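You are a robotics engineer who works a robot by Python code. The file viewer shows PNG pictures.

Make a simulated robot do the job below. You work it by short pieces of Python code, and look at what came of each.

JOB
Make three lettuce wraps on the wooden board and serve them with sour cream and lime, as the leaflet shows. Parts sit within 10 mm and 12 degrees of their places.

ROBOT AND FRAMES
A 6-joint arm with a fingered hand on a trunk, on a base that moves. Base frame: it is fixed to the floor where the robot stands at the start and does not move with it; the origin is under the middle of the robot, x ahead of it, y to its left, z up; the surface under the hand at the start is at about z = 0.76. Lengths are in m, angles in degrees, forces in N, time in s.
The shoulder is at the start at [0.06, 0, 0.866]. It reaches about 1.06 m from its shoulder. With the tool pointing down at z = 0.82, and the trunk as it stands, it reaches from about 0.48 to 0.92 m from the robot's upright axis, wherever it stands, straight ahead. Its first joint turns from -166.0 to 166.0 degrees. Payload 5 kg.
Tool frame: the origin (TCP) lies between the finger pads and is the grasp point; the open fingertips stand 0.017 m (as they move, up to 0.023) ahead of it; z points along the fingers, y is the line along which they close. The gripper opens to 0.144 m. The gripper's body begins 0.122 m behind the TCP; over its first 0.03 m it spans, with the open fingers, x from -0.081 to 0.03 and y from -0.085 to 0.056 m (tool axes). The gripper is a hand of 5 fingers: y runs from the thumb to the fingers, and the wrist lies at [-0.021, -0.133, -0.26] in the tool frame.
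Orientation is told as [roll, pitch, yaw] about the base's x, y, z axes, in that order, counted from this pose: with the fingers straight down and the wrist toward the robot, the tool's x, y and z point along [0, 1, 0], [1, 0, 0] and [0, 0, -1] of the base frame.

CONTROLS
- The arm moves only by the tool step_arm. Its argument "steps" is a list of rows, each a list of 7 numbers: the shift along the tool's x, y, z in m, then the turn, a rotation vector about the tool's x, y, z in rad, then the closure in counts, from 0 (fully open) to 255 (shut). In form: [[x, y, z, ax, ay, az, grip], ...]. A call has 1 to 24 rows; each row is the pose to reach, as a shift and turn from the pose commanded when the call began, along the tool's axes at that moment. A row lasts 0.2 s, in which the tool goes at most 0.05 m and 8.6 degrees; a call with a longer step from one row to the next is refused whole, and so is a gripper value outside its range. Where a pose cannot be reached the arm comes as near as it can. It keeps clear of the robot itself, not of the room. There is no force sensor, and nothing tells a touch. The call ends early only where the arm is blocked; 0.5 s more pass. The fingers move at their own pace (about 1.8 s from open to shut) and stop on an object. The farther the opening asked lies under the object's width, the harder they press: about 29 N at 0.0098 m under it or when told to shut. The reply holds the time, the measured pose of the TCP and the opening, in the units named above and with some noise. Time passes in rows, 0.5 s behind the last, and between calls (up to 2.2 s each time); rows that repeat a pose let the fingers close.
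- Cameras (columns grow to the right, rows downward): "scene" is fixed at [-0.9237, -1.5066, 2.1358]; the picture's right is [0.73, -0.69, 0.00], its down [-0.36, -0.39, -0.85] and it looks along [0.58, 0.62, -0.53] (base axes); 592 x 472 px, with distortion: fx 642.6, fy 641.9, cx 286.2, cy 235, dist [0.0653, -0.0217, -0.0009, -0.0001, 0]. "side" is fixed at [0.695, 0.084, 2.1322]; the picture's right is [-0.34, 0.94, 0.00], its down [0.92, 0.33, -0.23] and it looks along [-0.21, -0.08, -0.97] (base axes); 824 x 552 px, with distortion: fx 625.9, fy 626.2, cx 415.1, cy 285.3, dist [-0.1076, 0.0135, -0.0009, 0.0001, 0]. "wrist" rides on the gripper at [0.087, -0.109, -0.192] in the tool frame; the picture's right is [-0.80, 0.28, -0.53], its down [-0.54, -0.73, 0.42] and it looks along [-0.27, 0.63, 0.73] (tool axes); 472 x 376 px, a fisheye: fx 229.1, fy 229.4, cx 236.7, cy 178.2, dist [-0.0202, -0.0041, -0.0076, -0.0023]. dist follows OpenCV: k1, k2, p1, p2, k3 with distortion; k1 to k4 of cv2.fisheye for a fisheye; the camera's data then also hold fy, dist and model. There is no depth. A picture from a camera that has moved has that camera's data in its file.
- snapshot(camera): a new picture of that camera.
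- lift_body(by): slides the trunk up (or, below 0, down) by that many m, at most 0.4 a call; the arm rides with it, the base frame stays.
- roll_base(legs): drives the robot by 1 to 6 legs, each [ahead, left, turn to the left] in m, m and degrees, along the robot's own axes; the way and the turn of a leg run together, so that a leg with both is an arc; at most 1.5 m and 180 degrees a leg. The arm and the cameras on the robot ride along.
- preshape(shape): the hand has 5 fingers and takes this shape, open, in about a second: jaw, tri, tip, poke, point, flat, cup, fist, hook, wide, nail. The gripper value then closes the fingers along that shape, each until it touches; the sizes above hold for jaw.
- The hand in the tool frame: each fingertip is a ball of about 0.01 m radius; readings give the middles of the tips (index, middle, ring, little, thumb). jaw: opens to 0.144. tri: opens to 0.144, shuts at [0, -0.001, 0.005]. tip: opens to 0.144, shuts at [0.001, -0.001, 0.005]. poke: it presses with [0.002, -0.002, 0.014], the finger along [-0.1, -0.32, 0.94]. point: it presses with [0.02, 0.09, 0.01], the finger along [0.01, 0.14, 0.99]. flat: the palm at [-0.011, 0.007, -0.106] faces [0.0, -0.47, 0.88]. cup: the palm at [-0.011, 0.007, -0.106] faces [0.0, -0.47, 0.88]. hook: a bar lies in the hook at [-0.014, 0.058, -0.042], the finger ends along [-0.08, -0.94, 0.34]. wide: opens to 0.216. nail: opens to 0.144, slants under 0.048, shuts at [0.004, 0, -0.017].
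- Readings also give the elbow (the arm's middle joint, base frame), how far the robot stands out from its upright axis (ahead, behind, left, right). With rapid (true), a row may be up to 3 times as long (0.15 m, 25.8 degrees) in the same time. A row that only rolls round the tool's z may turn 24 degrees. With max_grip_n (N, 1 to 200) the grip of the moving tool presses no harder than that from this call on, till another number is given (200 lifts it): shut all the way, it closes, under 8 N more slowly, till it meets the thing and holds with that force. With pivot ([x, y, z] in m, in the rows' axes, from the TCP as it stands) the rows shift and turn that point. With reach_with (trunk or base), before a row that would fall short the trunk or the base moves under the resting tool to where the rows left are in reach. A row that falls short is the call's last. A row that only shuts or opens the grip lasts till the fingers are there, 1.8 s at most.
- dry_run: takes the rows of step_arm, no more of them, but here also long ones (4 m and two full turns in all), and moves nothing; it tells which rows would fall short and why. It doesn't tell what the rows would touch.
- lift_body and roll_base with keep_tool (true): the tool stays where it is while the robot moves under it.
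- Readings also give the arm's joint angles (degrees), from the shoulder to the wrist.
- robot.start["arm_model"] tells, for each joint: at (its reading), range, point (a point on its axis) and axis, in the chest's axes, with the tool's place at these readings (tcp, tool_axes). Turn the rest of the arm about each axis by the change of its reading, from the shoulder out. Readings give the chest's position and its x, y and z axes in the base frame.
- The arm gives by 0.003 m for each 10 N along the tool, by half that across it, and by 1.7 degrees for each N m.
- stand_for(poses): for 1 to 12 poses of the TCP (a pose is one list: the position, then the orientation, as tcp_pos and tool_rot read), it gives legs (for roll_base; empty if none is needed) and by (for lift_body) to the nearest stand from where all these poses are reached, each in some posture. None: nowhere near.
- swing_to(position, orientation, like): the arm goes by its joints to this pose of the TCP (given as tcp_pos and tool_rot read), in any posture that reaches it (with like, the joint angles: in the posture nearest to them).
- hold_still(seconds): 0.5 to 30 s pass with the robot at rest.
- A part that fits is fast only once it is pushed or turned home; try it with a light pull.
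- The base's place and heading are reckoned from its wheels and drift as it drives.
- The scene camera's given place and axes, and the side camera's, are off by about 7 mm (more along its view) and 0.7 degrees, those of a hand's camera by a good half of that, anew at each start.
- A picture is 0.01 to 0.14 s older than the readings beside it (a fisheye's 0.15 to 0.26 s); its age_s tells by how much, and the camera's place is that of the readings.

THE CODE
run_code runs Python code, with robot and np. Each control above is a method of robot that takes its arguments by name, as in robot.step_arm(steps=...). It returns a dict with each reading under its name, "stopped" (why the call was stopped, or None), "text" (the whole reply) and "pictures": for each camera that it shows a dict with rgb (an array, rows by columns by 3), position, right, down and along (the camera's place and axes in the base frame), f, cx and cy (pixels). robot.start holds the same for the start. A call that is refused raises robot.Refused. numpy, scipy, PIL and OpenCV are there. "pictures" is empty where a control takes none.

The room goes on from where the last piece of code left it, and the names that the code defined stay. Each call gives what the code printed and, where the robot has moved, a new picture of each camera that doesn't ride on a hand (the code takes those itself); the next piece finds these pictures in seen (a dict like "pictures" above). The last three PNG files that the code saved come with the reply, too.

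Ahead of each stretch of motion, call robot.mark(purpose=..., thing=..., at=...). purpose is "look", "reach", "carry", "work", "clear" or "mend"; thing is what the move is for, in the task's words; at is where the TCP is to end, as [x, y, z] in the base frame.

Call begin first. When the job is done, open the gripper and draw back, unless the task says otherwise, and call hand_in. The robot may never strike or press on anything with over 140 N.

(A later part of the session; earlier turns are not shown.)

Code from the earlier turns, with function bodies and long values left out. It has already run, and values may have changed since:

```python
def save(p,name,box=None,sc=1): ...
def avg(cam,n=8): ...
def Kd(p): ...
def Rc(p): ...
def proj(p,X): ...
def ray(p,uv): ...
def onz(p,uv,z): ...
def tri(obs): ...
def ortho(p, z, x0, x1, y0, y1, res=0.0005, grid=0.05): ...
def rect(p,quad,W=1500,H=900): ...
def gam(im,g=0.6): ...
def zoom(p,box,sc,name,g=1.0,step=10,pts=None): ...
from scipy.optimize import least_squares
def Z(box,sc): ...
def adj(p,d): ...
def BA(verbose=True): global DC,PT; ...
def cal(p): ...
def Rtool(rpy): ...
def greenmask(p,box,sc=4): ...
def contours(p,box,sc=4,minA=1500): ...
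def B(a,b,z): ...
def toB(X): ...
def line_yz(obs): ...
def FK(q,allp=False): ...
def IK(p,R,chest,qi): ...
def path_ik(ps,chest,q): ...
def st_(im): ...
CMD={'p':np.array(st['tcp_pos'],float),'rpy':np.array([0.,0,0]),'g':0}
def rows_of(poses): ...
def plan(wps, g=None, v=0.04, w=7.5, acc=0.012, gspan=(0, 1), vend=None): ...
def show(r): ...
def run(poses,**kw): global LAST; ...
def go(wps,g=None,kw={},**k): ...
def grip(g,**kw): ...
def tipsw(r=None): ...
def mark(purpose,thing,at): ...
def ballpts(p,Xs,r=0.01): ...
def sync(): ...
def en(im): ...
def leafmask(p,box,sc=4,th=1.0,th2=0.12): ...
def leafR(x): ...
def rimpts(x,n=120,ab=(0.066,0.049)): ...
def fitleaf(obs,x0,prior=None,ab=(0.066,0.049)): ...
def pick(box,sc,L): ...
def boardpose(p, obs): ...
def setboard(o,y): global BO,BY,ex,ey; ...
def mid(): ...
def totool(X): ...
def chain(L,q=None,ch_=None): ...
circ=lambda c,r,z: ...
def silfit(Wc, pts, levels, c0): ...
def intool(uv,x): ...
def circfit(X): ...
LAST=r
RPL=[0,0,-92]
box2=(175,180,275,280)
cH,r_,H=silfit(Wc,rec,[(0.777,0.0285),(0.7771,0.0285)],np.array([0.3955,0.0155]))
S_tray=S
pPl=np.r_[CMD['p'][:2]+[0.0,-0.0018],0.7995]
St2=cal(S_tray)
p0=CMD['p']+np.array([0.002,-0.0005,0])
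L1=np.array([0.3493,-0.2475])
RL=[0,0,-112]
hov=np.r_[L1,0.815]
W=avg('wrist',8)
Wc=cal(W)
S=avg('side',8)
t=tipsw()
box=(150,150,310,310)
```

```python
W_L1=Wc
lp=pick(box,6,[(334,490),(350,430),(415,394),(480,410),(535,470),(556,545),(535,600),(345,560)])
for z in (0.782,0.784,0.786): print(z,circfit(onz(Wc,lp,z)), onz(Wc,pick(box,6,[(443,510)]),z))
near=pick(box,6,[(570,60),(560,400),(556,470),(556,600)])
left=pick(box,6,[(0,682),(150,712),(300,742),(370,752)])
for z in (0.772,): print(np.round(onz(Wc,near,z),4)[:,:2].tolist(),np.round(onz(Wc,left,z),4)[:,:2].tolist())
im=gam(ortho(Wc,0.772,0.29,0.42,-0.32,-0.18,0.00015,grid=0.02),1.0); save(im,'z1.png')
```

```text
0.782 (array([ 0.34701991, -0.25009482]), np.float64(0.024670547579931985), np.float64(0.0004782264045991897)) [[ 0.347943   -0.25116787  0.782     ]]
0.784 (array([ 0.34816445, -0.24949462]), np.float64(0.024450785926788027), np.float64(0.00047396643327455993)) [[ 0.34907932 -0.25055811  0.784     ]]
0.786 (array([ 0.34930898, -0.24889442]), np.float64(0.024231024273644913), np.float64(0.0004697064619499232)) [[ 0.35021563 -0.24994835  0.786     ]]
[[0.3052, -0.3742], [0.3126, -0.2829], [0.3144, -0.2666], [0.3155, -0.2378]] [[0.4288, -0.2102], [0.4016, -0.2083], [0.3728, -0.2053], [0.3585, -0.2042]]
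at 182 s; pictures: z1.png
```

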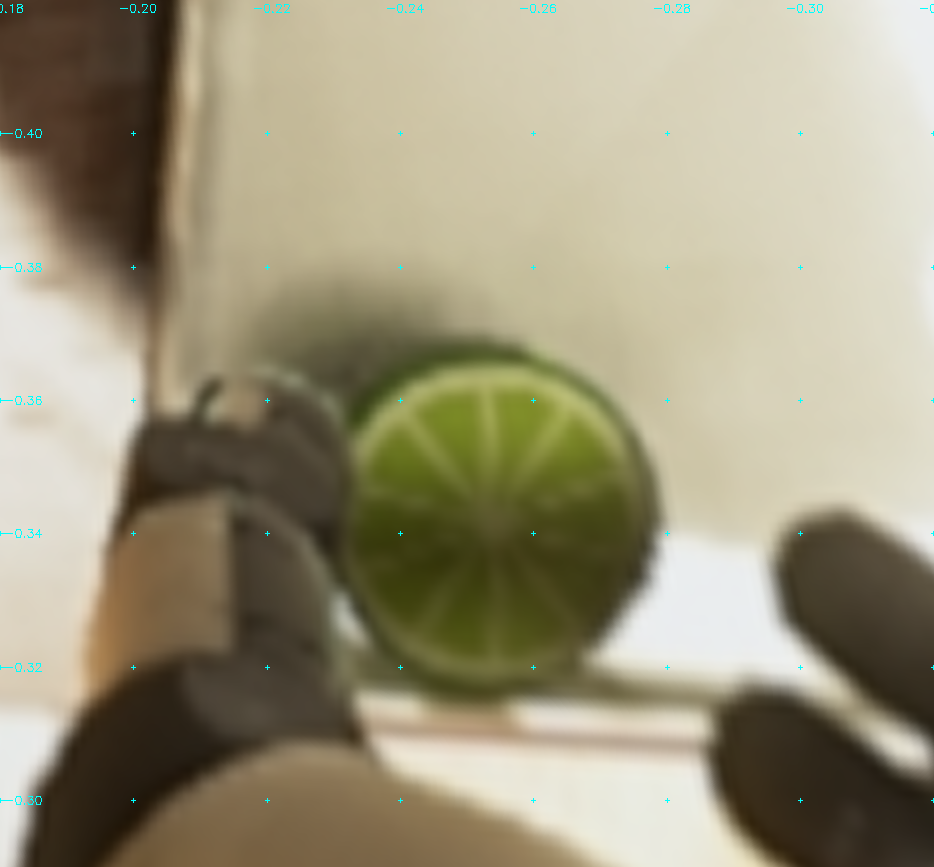

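```python
sync()
RL=[0,-2,-112]
pg=np.array([0.3482,-0.2523,0.7858])
mark('reach','lime half',pg)
go([(pg+[0,0,0.016],RL),(pg,RL)],v=0.012,acc=0.005,vend=0.002)
W=avg('wrist',6); Wc=cal(W); t=tipsw(); print(t[[0,1,4]])
L1w=np.array([0.3488,-0.2502])
zoom(W,box,6,'z1.png',g=0.7,pts=np.r_[ballpts(Wc,t[[0,1,4]]),proj(Wc,circ(L1w,0.024,0.784))])
```

```text
t 183.9 stop None tcp [0.3488, -0.2537, 0.785] [0.2, -1.9, -111.7] err mm [ 0.6 -1.4 -0.8] open 0.0567 q [19.4, -11.2, 0.0, 132.6, -65.6, 79.6, 90.0] chest [0.0005, -0.0012, 0.867]
[[ 0.34652075 -0.29356225  0.7801973 ]
 [ 0.32355682 -0.28473172  0.78062114]
 [ 0.36380993 -0.21655567  0.78016981]]
at 184 s; pictures: scene, side, z1.png
```

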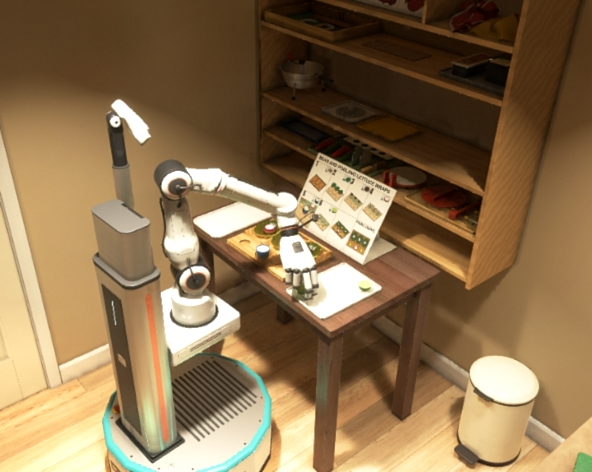

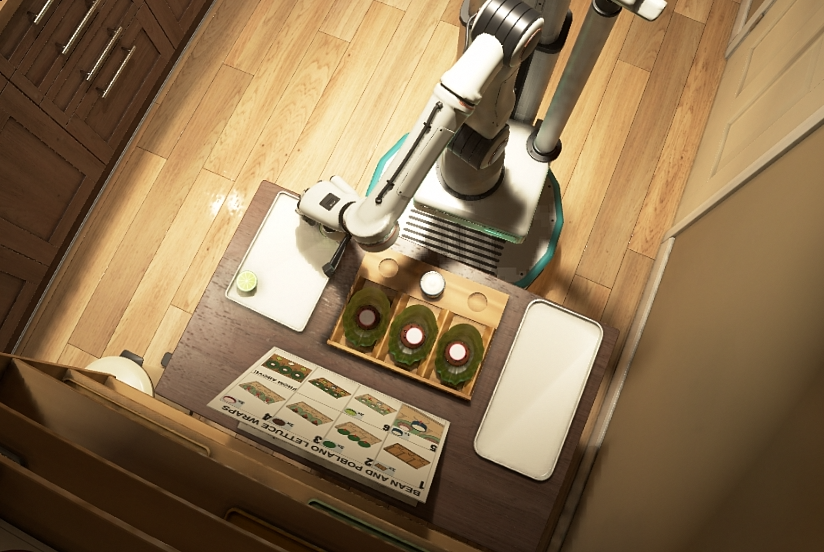

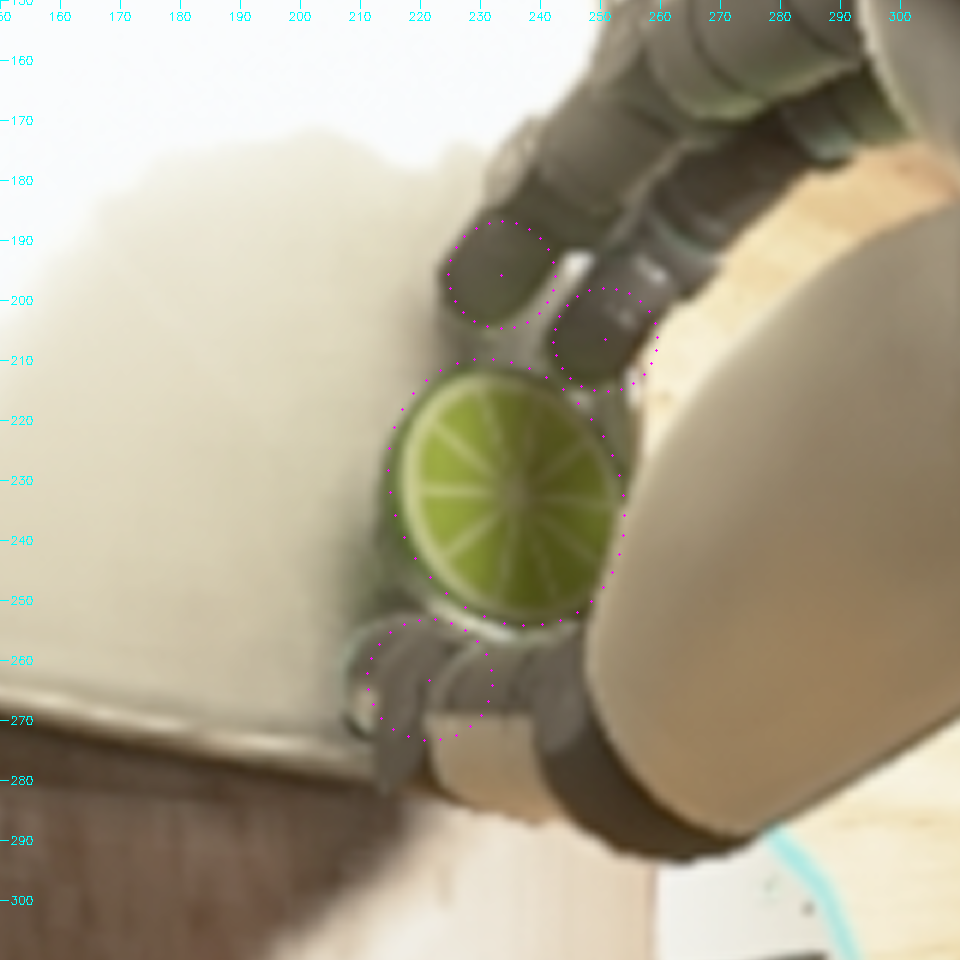

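```python
u=Rtool(RL)[:,1]; u=np.r_[u[:2],0]
p0=CMD['p']-0.003*u+[0,0,0.0008]
run([(p0,RL,166),(p0,RL,205)],max_grip_n=5)
W=avg('wrist',6); Wc=cal(W); t=tipsw(); print(t[[0,1,4]],LAST['fingertips'])
zoom(W,box,6,'z1.png',g=0.7,pts=np.r_[ballpts(Wc,t[[0,1,4]]),proj(Wc,circ(L1w,0.024,0.784))])
```

```text
t 185.2 stop None tcp [0.3499, -0.2504, 0.7854] [0.2, -1.9, -111.7] err mm [ 0.6 -0.9 -1.2] open 0.0412 q [18.7, -11.3, 0.0, 132.6, -65.6, 80.2, 90.2] chest [0.0005, -0.0012, 0.867]
[[ 0.35045126 -0.28124878  0.78108275]
 [ 0.3276593  -0.27441924  0.78166936]
 [ 0.36073499 -0.22374589  0.7810444 ]] [[0.0119, 0.0283, 0.0053], [-0.0118, 0.0304, 0.0047], [-0.0347, -0.0097, -0.085], [-0.0504, -0.01, -0.0943], [0.0002, -0.0289, 0.0034]]
at 185 s; pictures: scene, side, z1.png
```

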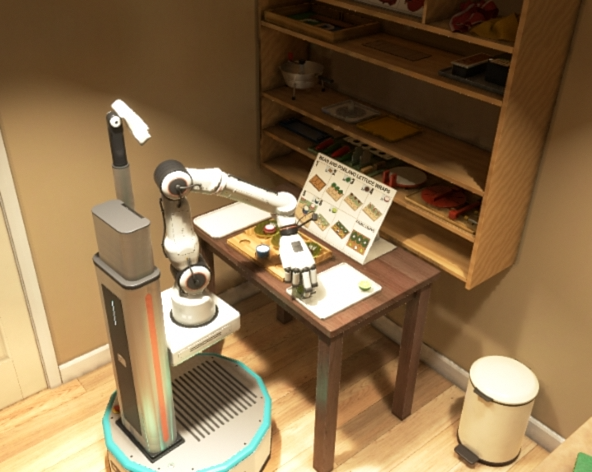

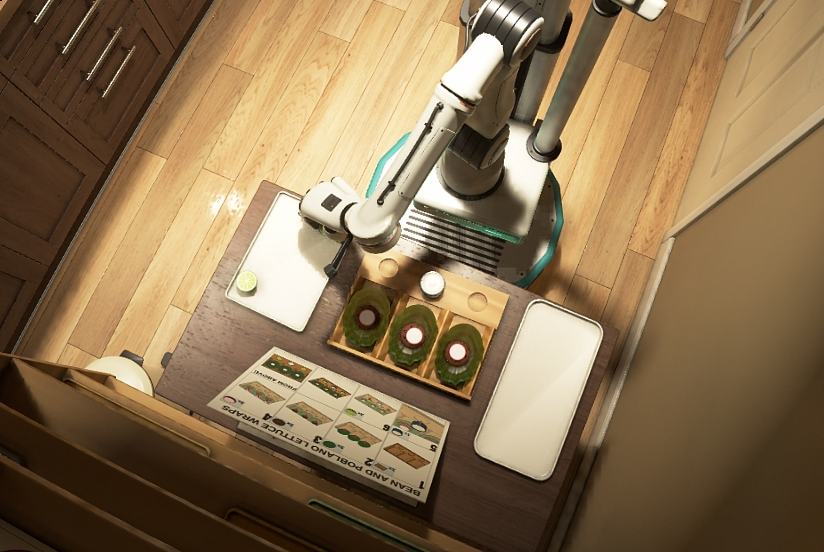

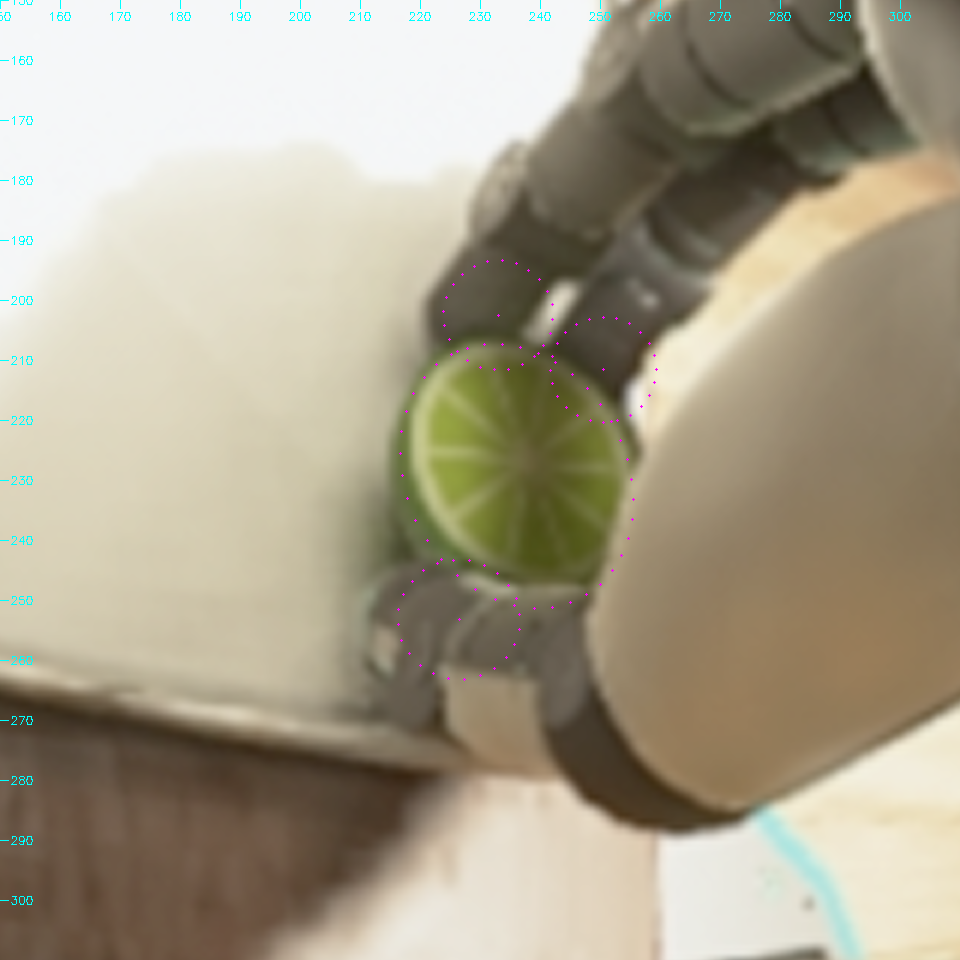

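```python
p0=CMD['p'].copy(); Pg=np.array(LAST['tcp_pos'])
mark('carry','lime half',B(0,-0.106,0.795))
run([(p0+[0,0,z],RL,205) for z in (0.003,0.009,0.017,0.027,0.038)])
W=avg('wrist',10); Wc=cal(W); t=tipsw(); print(t[[0,1,4]],LAST['fingertips'])
dP=np.array(LAST['tcp_pos'])-Pg
box3=(200,190,270,265)
zoom(W,box3,13,'z1.png',g=0.7,pts=np.r_[proj(Wc,circ(L1w,0.024,0.784)+dP)])
```

```text
t 186.7 stop None tcp [0.348, -0.2493, 0.8236] [0.2, -1.9, -111.7] err mm [-1.3  0.2 -1. ] open 0.0406 q [18.7, -14.2, 0.0, 129.4, -66.2, 85.9, 83.7] chest [0.0005, -0.0012, 0.8669]
[[ 0.34924936 -0.28002479  0.81847203]
 [ 0.3257593  -0.27331924  0.81986936]
 [ 0.35883499 -0.22264589  0.8192444 ]] [[0.0125, 0.0279, 0.0061], [-0.0118, 0.0304, 0.0047], [-0.0362, -0.0085, -0.0902], [-0.0523, -0.0087, -0.0988], [0.0002, -0.0289, 0.0034]]
at 187 s; pictures: scene, side, z1.png
```

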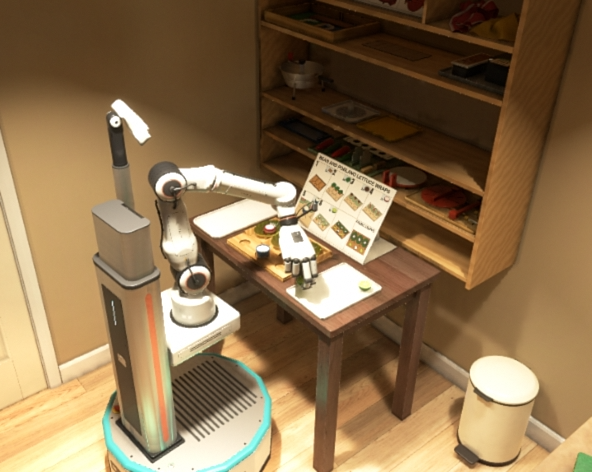

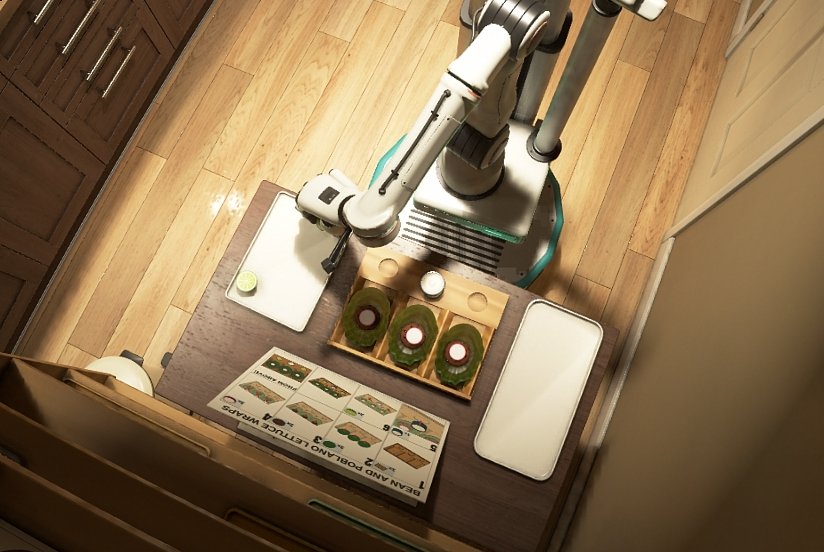

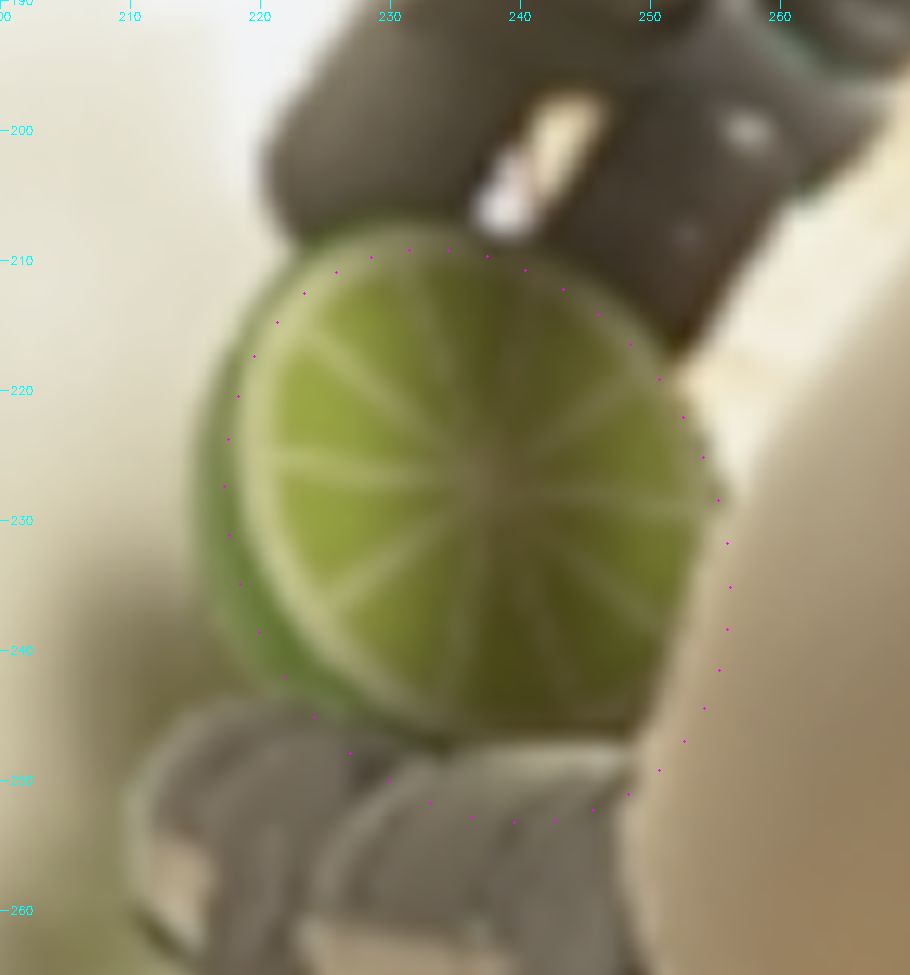

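```python
def facefit(Wc,pts,cpx,c0,r):
    D=np.atleast_2d(ray(Wc,pts)); o=Wc['position']
    def res(x):
        c=x[:3]; n=np.r_[x[3:5],1]; n/=np.linalg.norm(n)
        s=((c-o)@n)/(D@n); X=o+D*s[:,None]
        return np.r_[(np.linalg.norm(X-c,axis=1)-r)*1000,(proj(Wc,c[None])[0]-cpx)*1.0,(c[2]-c0[2])*300]
    so=least_squares(res,np.r_[c0,0,0],x_scale=[.001]*3+[.05]*2); n=np.r_[so.x[3:5],1]; n/=np.linalg.norm(n)
    return so.x[:3],n,np.round(so.fun,1)
# radius of the pale face from the untouched lime
fp=pick(box,6,[(340,490),(358,432),(415,403),(352,550),(400,604),(480,420),(530,480),(545,545),(520,600)])
print(circfit(onz(W_L1,fp,0.784)))
fp2=pick(box3,13,[(240,430),(262,330),(330,250),(420,228),(255,540),(310,640),(400,715),(560,262),(650,335),(710,440)])
c,n,r_=facefit(Wc,fp2,pick(box3,13,[(484,484)])[0],np.r_[L1w,0.785]+dP,0.0228); print(c,n,r_,np.degrees(np.arccos(n[2])))
R=Rtool(LAST['tool_rot']); P=np.array(LAST['tcp_pos']); print((c-P)@R,n@R)
```

```text
(array([ 0.34850524, -0.25014988]), np.float64(0.022224043887967795), np.float64(0.0005811199041416662))
[ 0.34664559 -0.2528878   0.82260521] [ 0.04982526 -0.04660456  0.99767001] [-0.3 -0.2  0.1 -0.3  0.   0.1 -0.2 -0.   0.2  0.   0.7 -0.  -0.2] 3.911997672903113
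[6.42372016e-05 3.79924227e-03 1.12159725e-03] [ 0.0670035   0.05794334 -0.99606882]
at 187 s; pictures: none, as the robot has not moved
```

```python
lt=np.array([0.0,0.0025,0.001])
RPL=[0,-2,-102]
HR=B(0,-0.106,0.777)[:2]
pPl=np.r_[HR,0.7945]-Rtool(RPL)@lt; print(pPl)
hov=pPl+[0,0,0.020]
mark('carry','lime half',pPl)
go([(np.array([0.355,-0.225,0.838]),[0,-2,-110.5]),(np.array([0.386,-0.105,0.836]),[0,-2,-103]),(hov,RPL)],v=0.036,acc=0.009)
W=avg('wrist',8); Wc=cal(W)
box2=(185,190,275,275)
zoom(W,box2,10,'z1.png',g=0.7,pts=proj(Wc,circ(HR,0.0218,0.777)))
save(W,'z3.png',sc=2)
```

```text
[ 0.39136737 -0.08795653  0.79541214]
t 188.8 stop None tcp [0.3921, -0.0864, 0.8142] [0.1, -2.4, -101.9] err mm [ 0.7  1.6 -1.2] open 0.0406 q [-9.7, -12.5, 0.0, 129.4, -66.6, 98.2, 93.2] chest [0.0006, -0.0009, 0.867]
at 189 s; pictures: scene, side, z1.png, z3.png
```

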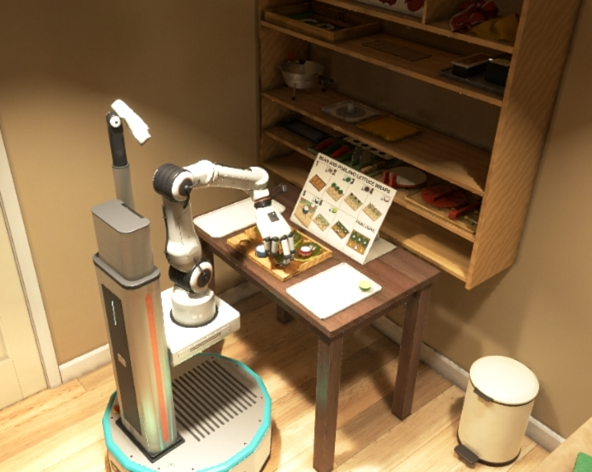

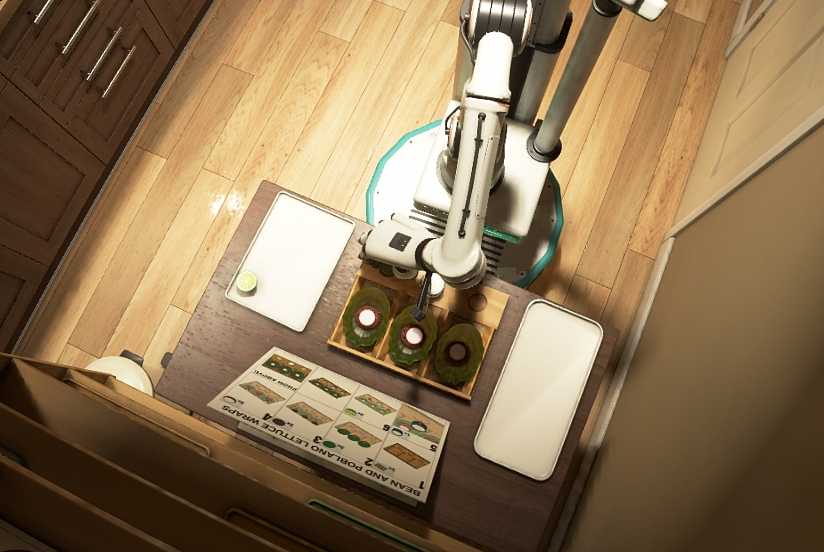

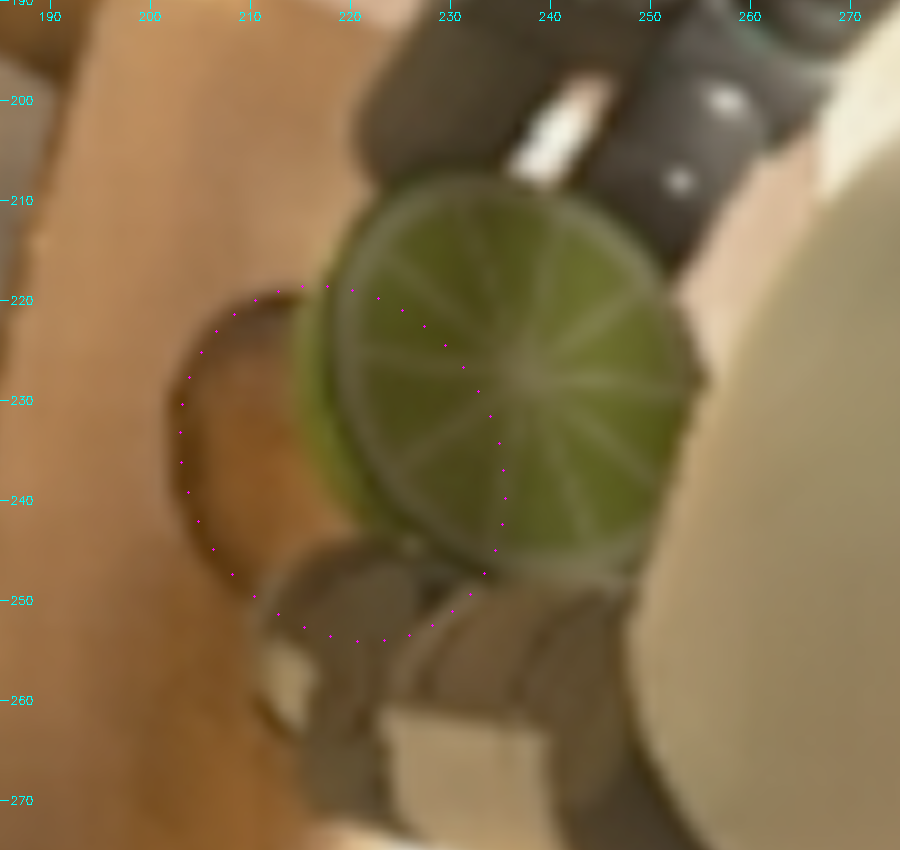

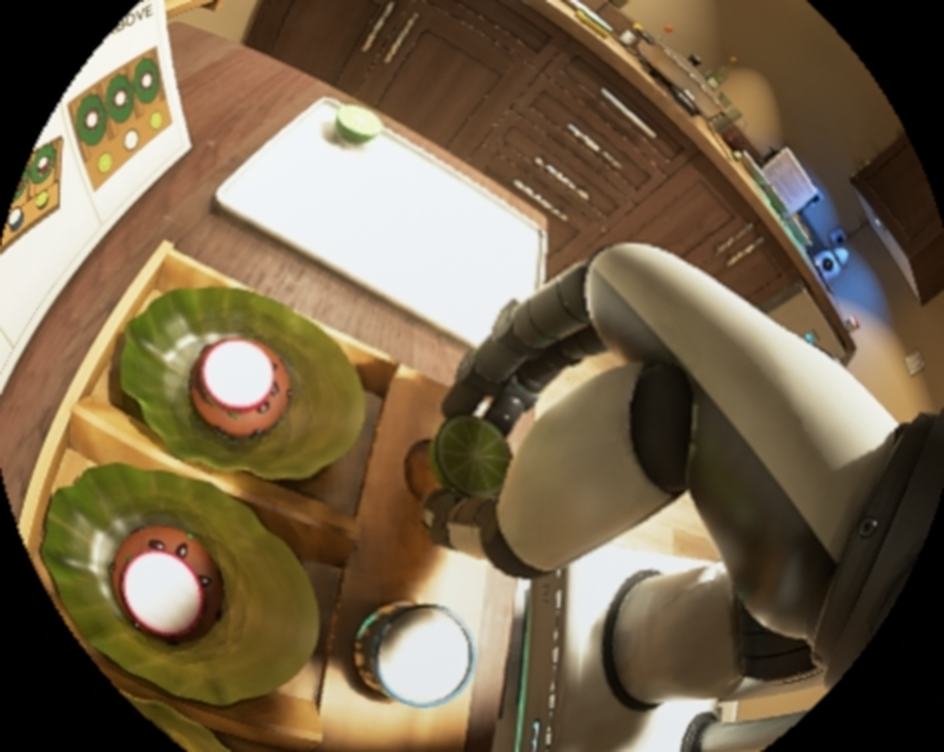

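```python
rec=pick(box2,10,[(166,430),(180,365),(220,315),(285,292),(172,510),(205,572),(245,608)])
cH,r_,H=silfit(Wc,rec,[(0.777,0.0218),(0.7771,0.0218)],HR.copy()); print(cH,r_)
P=np.array(LAST['tcp_pos'])
cL=onz(Wc,pick(box2,10,[(522,372)]),P[2]-0.001)[0]; print(cL, P+Rtool(LAST['tool_rot'])@lt)
d=cH-cL[:2]; print(d)
assert np.linalg.norm(d)<0.006
sync()
pPl=np.r_[CMD['p'][:2]+d*0.6+[-0.0005,0],0.7945]
mark('carry','lime half',pPl)
go([(pPl+[0,0,0.009],RPL),(pPl,RPL)],v=0.008,acc=0.004,vend=0.001)
W=avg('wrist',8); Wc=cal(W); print(tipsw()[[0,1,4]],LAST['fingertips'])
zoom(W,box2,10,'z1.png',g=0.6,pts=proj(Wc,circ(cH,0.0218,0.777)))
S=avg('side',10)
save(gam(ortho(cal(S),0.785,0.34,0.47,-0.16,0.05,0.0002),0.7),'z2.png')
```

```text
[ 0.39277894 -0.0889857 ] [ 0.3 -0.  -0.2  0.1 -0.2 -0.2  0.1]
[ 0.39024245 -0.09046959  0.8132    ] [ 0.39157801 -0.08888546  0.81330557]
[0.00253649 0.0014839 ]
t 190.3 stop None tcp [0.3947, -0.087, 0.7974] [0.4, -2.0, -101.8] err mm [ 1.6 -1.5  2.9] open 0.041 q [-9.5, -11.3, 0.0, 130.7, -65.2, 94.8, 96.0] chest [0.0003, -0.0008, 0.8671]
[[ 0.40123235 -0.11706401  0.79236477]
 [ 0.37693474 -0.11449653  0.79368159]
 [ 0.40029559 -0.05836528  0.79327662]] [[0.0125, 0.0279, 0.0061], [-0.0118, 0.0304, 0.0047], [-0.0361, -0.007, -0.09], [-0.0523, -0.0087, -0.0988], [-0.0004, -0.0293, 0.0031]]
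at 190 s; pictures: scene, side, z1.png, z2.png
```

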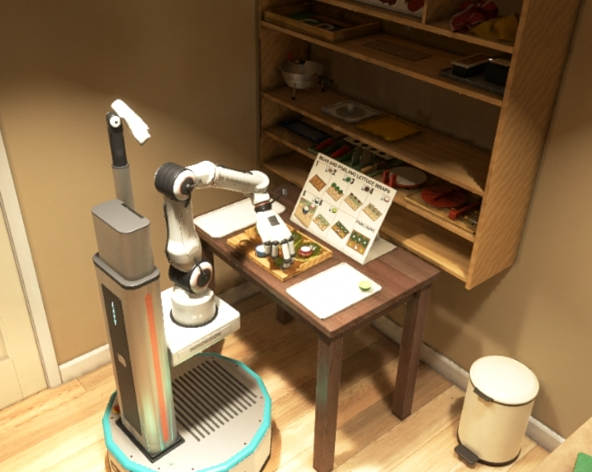

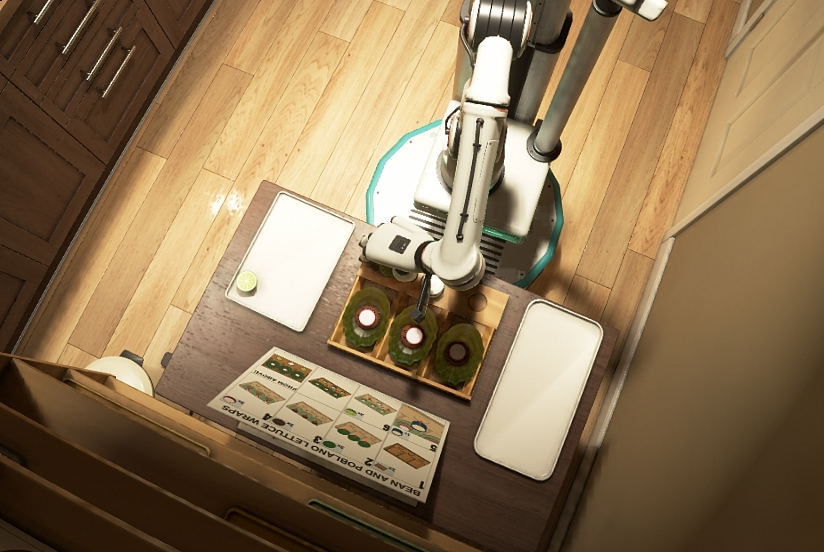

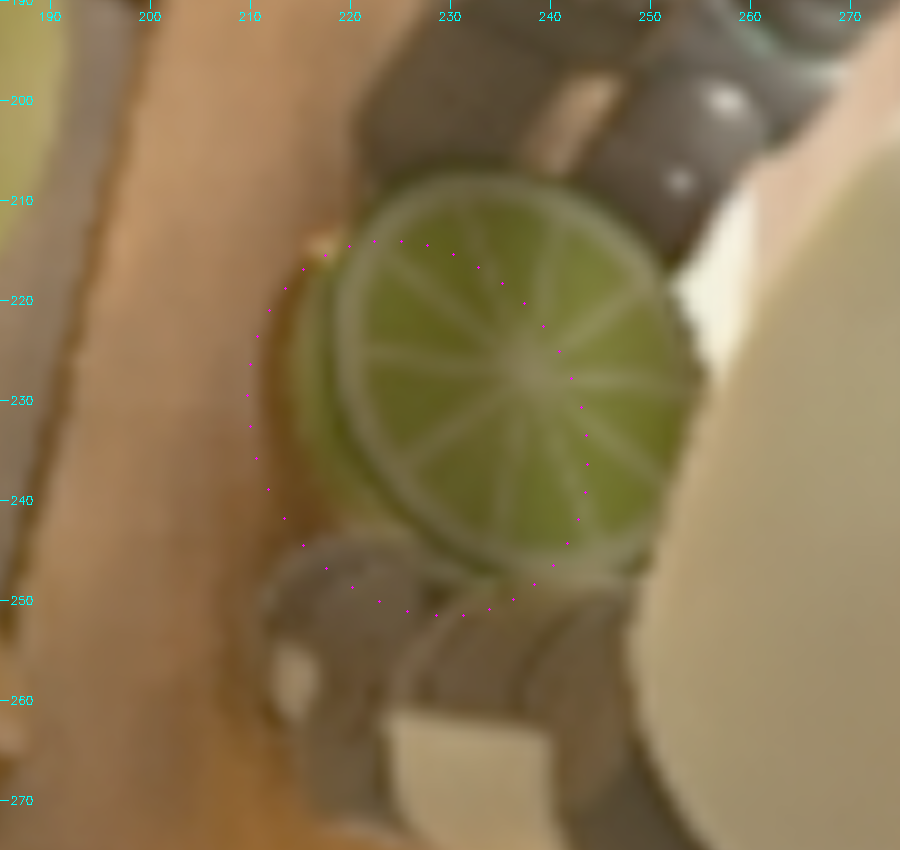

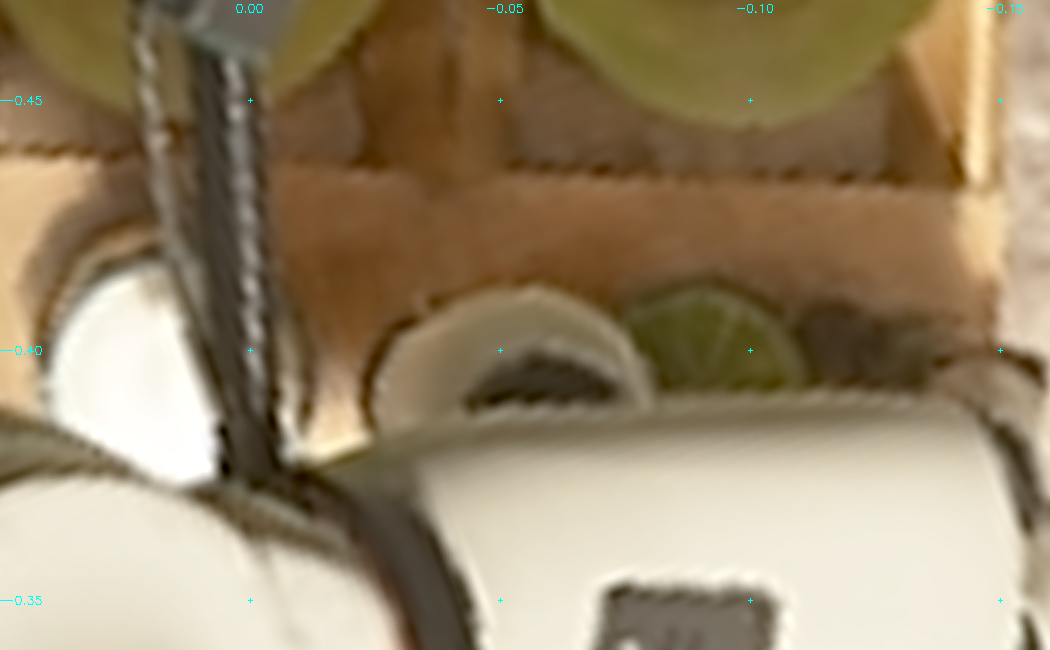

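```python
p0=CMD['p']+np.array([0.0005,-0.0005,0.0028])
mark('clear','lime half',p0+[0,0,0.05])
run([(p0,RPL,182),(p0+[0,0,0.0005],RPL,172),(p0+[0,0,0.001],RPL,162),(p0+[0,0,0.002],RPL,152),(p0+[0,0,0.005],RPL,148),(p0+[0,0,0.014],RPL,148),(p0+[0,0,0.028],RPL,148)])
W=avg('wrist',8); Wc=cal(W); print(tipsw()[[0,1,4]])
zoom(W,box2,10,'z1.png',g=0.6,pts=np.r_[proj(Wc,circ(cH,0.0218,0.777)),proj(Wc,circ(cH,0.0225,0.791))])
```

```text
t 192.8 stop None tcp [0.3936, -0.0878, 0.8257] [0.1, -2.1, -101.9] err mm [-0.  -1.8  0.4] open 0.0604 q [-9.4, -13.2, 0.0, 128.4, -67.1, 99.6, 91.3] chest [0.0005, -0.0009, 0.8669]
[[ 0.39835106 -0.12882862  0.82185552]
 [ 0.37356461 -0.12424592  0.82113403]
 [ 0.40189601 -0.04701244  0.82007053]]
at 193 s; pictures: scene, side, z1.png
```

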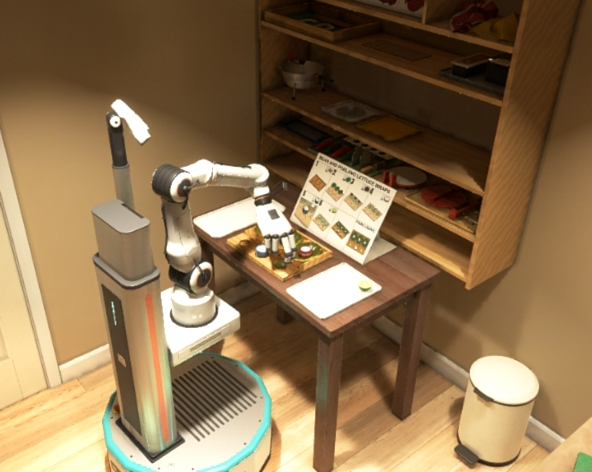

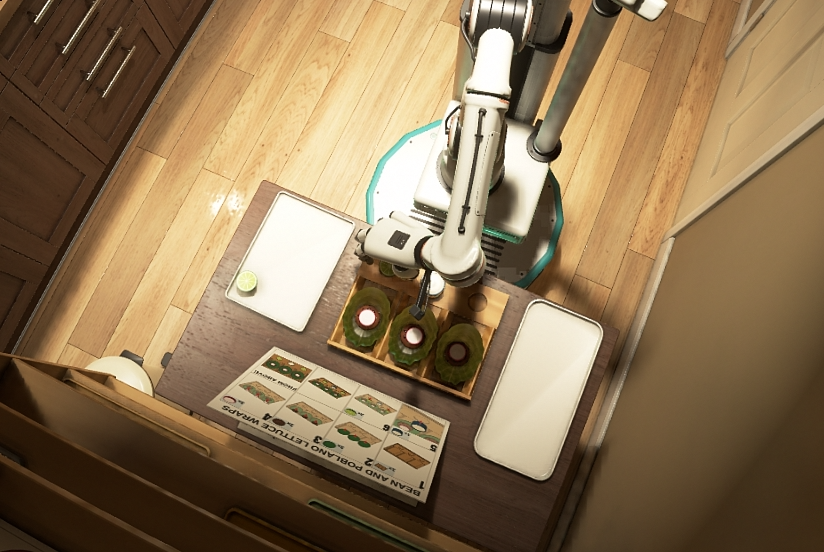

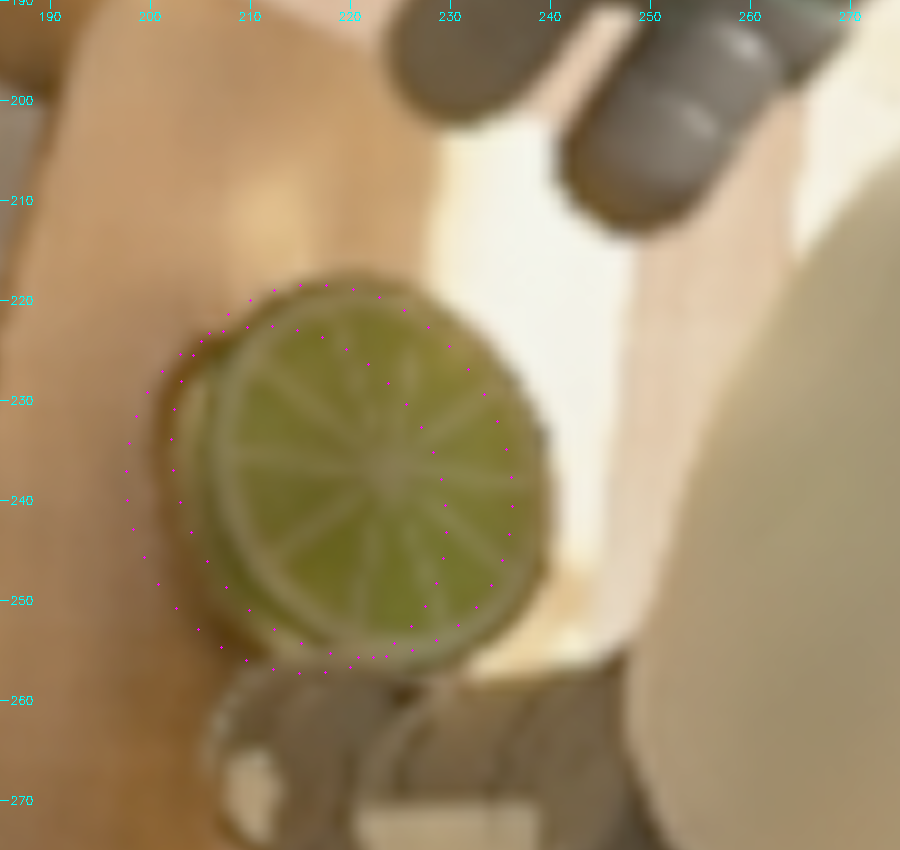

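```python
L2=np.array([0.5277,-0.378]); RL=[0,-2,-8]
hov=np.r_[L2,0.815]
mark('reach','lime half',np.r_[L2,0.786])
p1=CMD['p'].copy()
poses=plan([(p1+[0.006,-0.016,0.024],[0,-2,-96]),(np.array([0.465,-0.25,0.862]),[0,-2,-52]),(np.r_[L2+[-0.005,0.012],0.843],[0,-2,-13]),(hov,RL)],g=150,v=0.045,w=7.5,acc=0.014)
print(robot.dry_run(steps=rows_of(poses))['text'][:30],len(poses))
run(poses)
W=avg('wrist',8); Wc=cal(W); S=avg('side',10)
t=tipsw(); print(t[[0,1,4]],LAST['opening'],LAST['fingertips'])
box=(150,150,310,310)
zoom(W,box,6,'z1.png',g=1.2,pts=np.r_[ballpts(Wc,t[[0,1,4]]),proj(Wc,circ(L2,0.024,0.784))])
save(gam(ortho(cal(S),0.793,0.35,0.62,-0.17,0.2,0.0003),0.9),'z2.png')
save(W,'z3.png',sc=2)
```

```text
every row is in reach
fingerti 16
t 196.5 stop None tcp [0.5281, -0.3798, 0.8147] [-0.1, -2.1, -8.1] err mm [ 0.4 -1.8 -0.3] open 0.0594 q [49.7, 11.5, 0.0, 102.9, 26.8, 48.1, -78.8] chest [-0.0002, -0.0015, 0.8658]
[[ 0.56869117 -0.37205255  0.81010611]
 [ 0.56596835 -0.39721765  0.81148234]
 [ 0.48840831 -0.37456177  0.80943018]] 0.0594 [[0.0134, 0.0389, 0.006], [-0.0119, 0.0398, 0.0047], [-0.0348, -0.0098, -0.0789], [-0.0515, -0.0122, -0.0874], [-0.0004, -0.0402, 0.0038]]
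at 196 s; pictures: scene, side, z1.png, z2.png, z3.png
```

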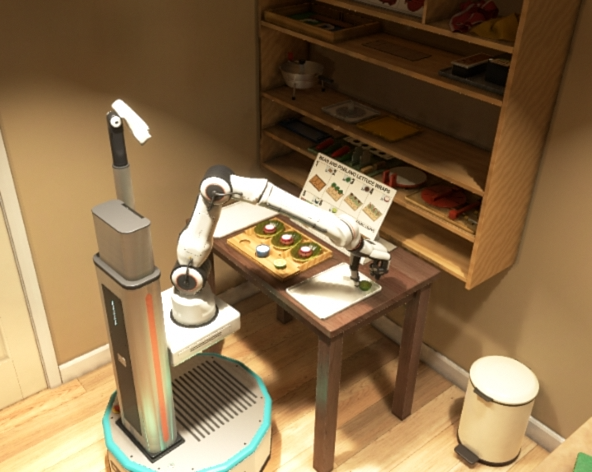

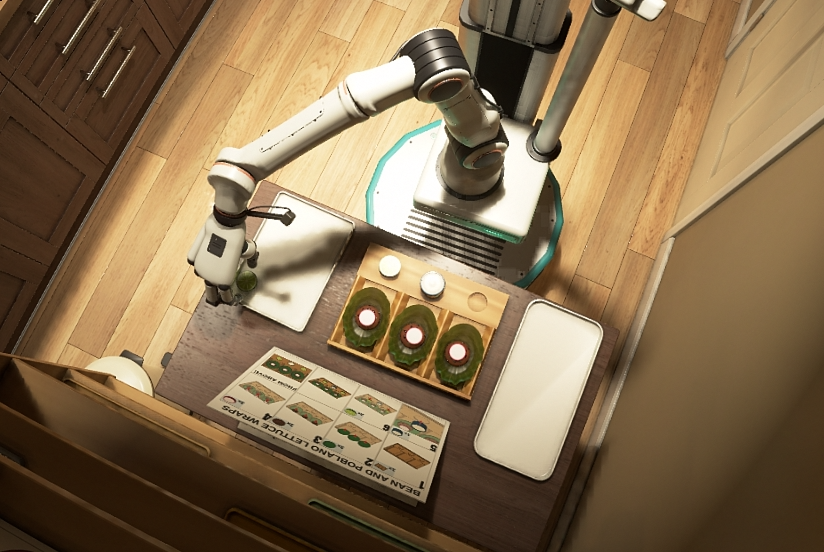

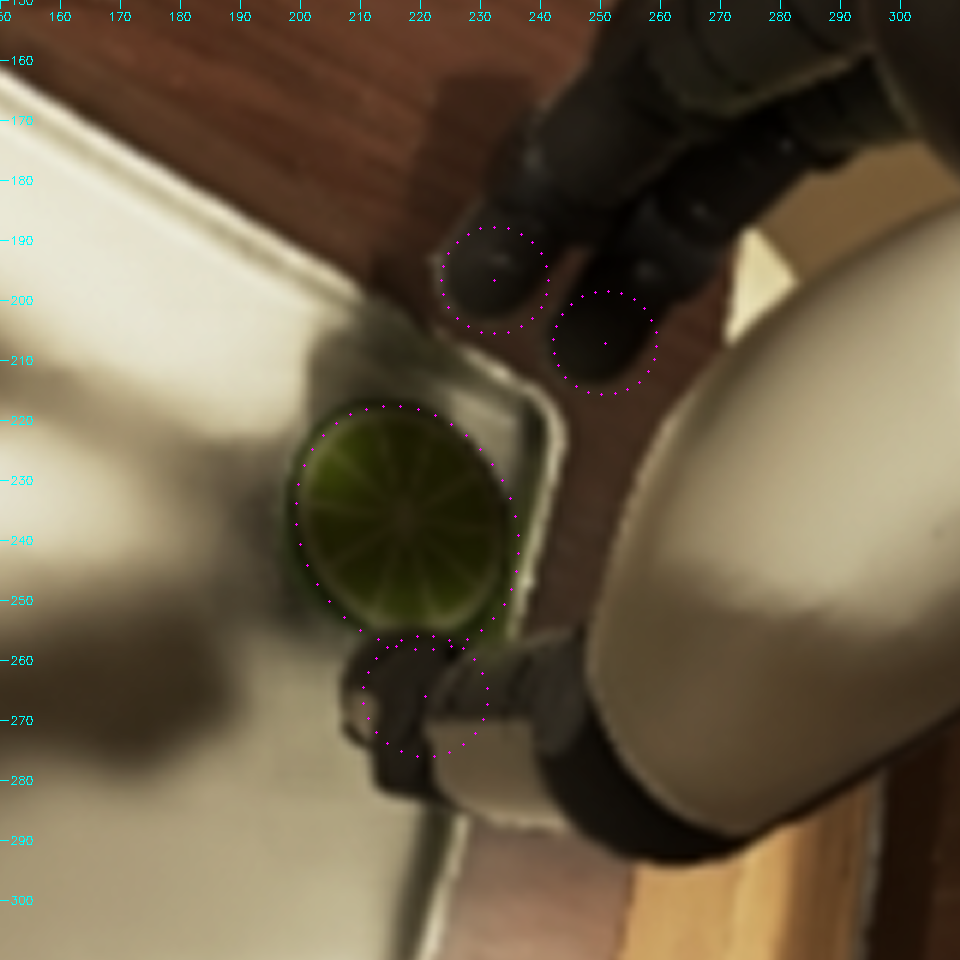

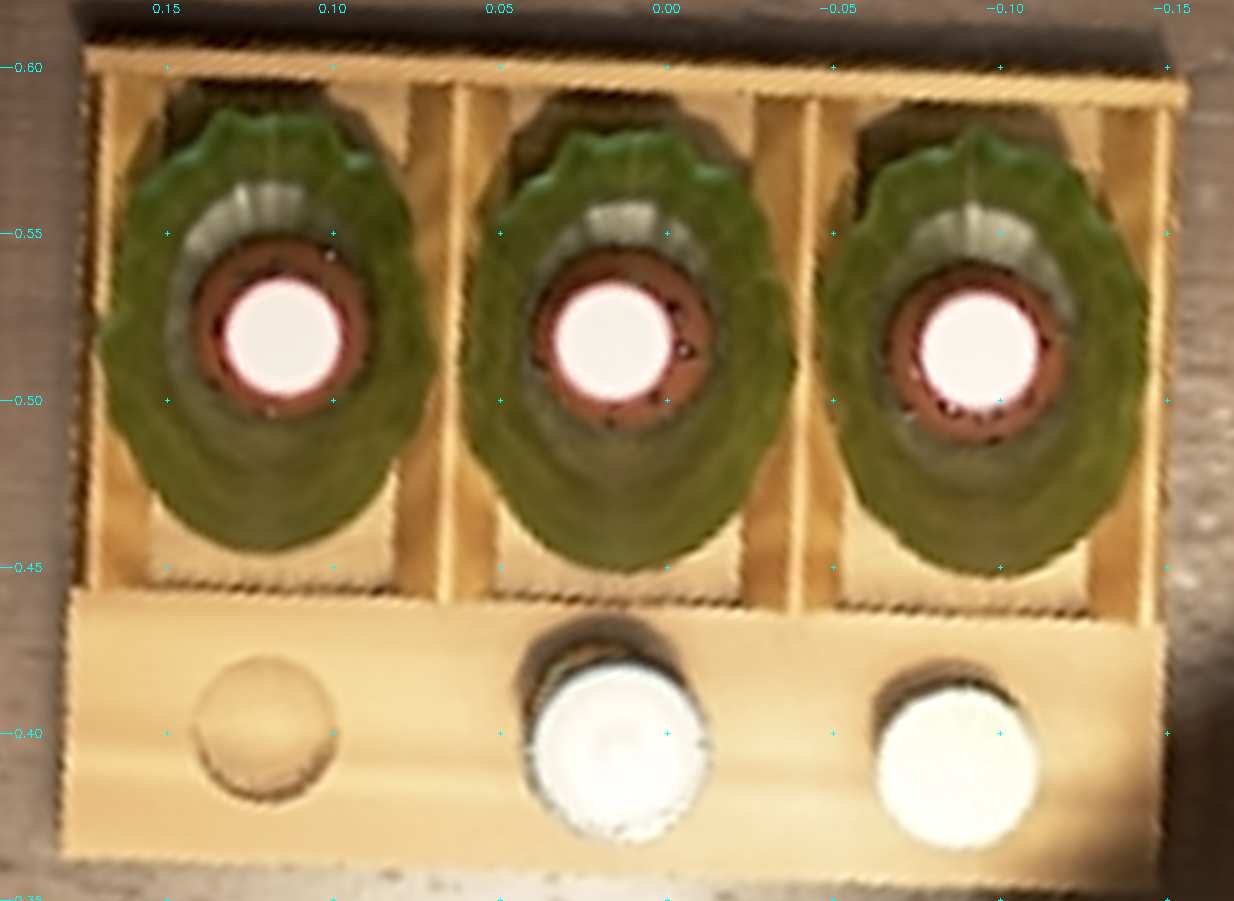

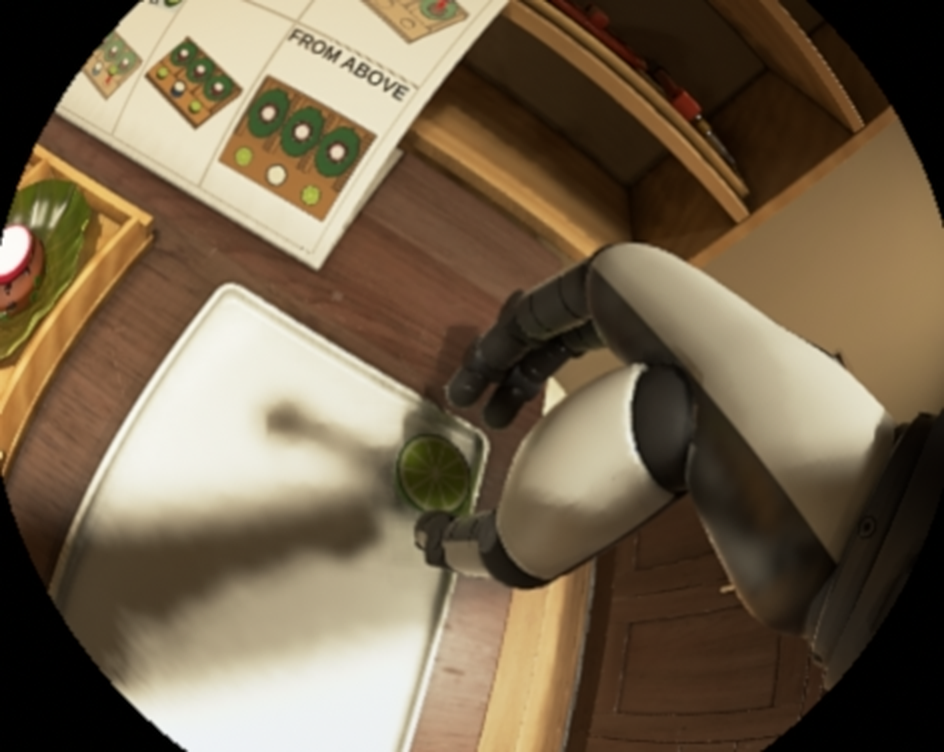

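```python
cL=onz(Wc,pick(box,6,[(406,517)]),0.784)[0]; print(cL)
far=pick(box,6,[(200,205),(330,285),(470,362),(520,392)]); right=pick(box,6,[(547,450),(530,540),(445,860),(425,940)])
print(np.round(onz(Wc,far,0.772),4)[:,:2].tolist(),np.round(onz(Wc,right,0.772),4)[:,:2].tolist())
sync()
RL=[0,-2,-5]
pg=np.r_[cL[:2],0.786]-Rtool(RL)@np.array([0.0008,0.002,0]); print(pg)
print(pg+np.array(LAST['fingertips'])[[0,1,4]]@Rtool(RL).T)
```

```text
[ 0.52889385 -0.37648812  0.784     ]
[[0.58, -0.3225], [0.5765, -0.354], [0.5741, -0.3892], [0.5725, -0.4025]] [[0.5618, -0.4115], [0.5401, -0.411], [0.4693, -0.4043], [0.4529, -0.4032]]
[ 0.52683295 -0.37711088  0.7859302 ]
[[ 0.5669378  -0.36716841  0.78129145]
 [ 0.56558359 -0.39244657  0.78262206]
 [ 0.48690757 -0.37401938  0.78072956]]
at 196 s; pictures: none, as the robot has not moved
```

```python
pg=np.array([0.5260,-0.3770,0.7858])
mark('reach','lime half',pg)
go([(pg+[0,0,0.016],RL),(pg,RL)],g=157,gspan=(0,0.3),v=0.012,acc=0.005,vend=0.002)
W=avg('wrist',6); Wc=cal(W); t=tipsw(); print(t[[0,1,4]])
L2w=cL[:2]
zoom(W,box,6,'z1.png',g=0.7,pts=np.r_[ballpts(Wc,t[[0,1,4]]),proj(Wc,circ(L2w,0.024,0.784))])
```

```text
t 198.6 stop None tcp [0.5231, -0.3754, 0.7868] [0.0, -1.9, -5.0] err mm [-2.9  1.6  1. ] open 0.0547 q [50.2, 13.4, 0.0, 104.8, 30.8, 47.4, -85.9] chest [-0.0002, -0.0015, 0.8658]
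[[ 0.56093328 -0.36606185  0.78212004]
 [ 0.55953081 -0.3907335   0.78354579]
 [ 0.48419615 -0.37199635  0.78170241]]
at 199 s; pictures: scene, side, z1.png
```

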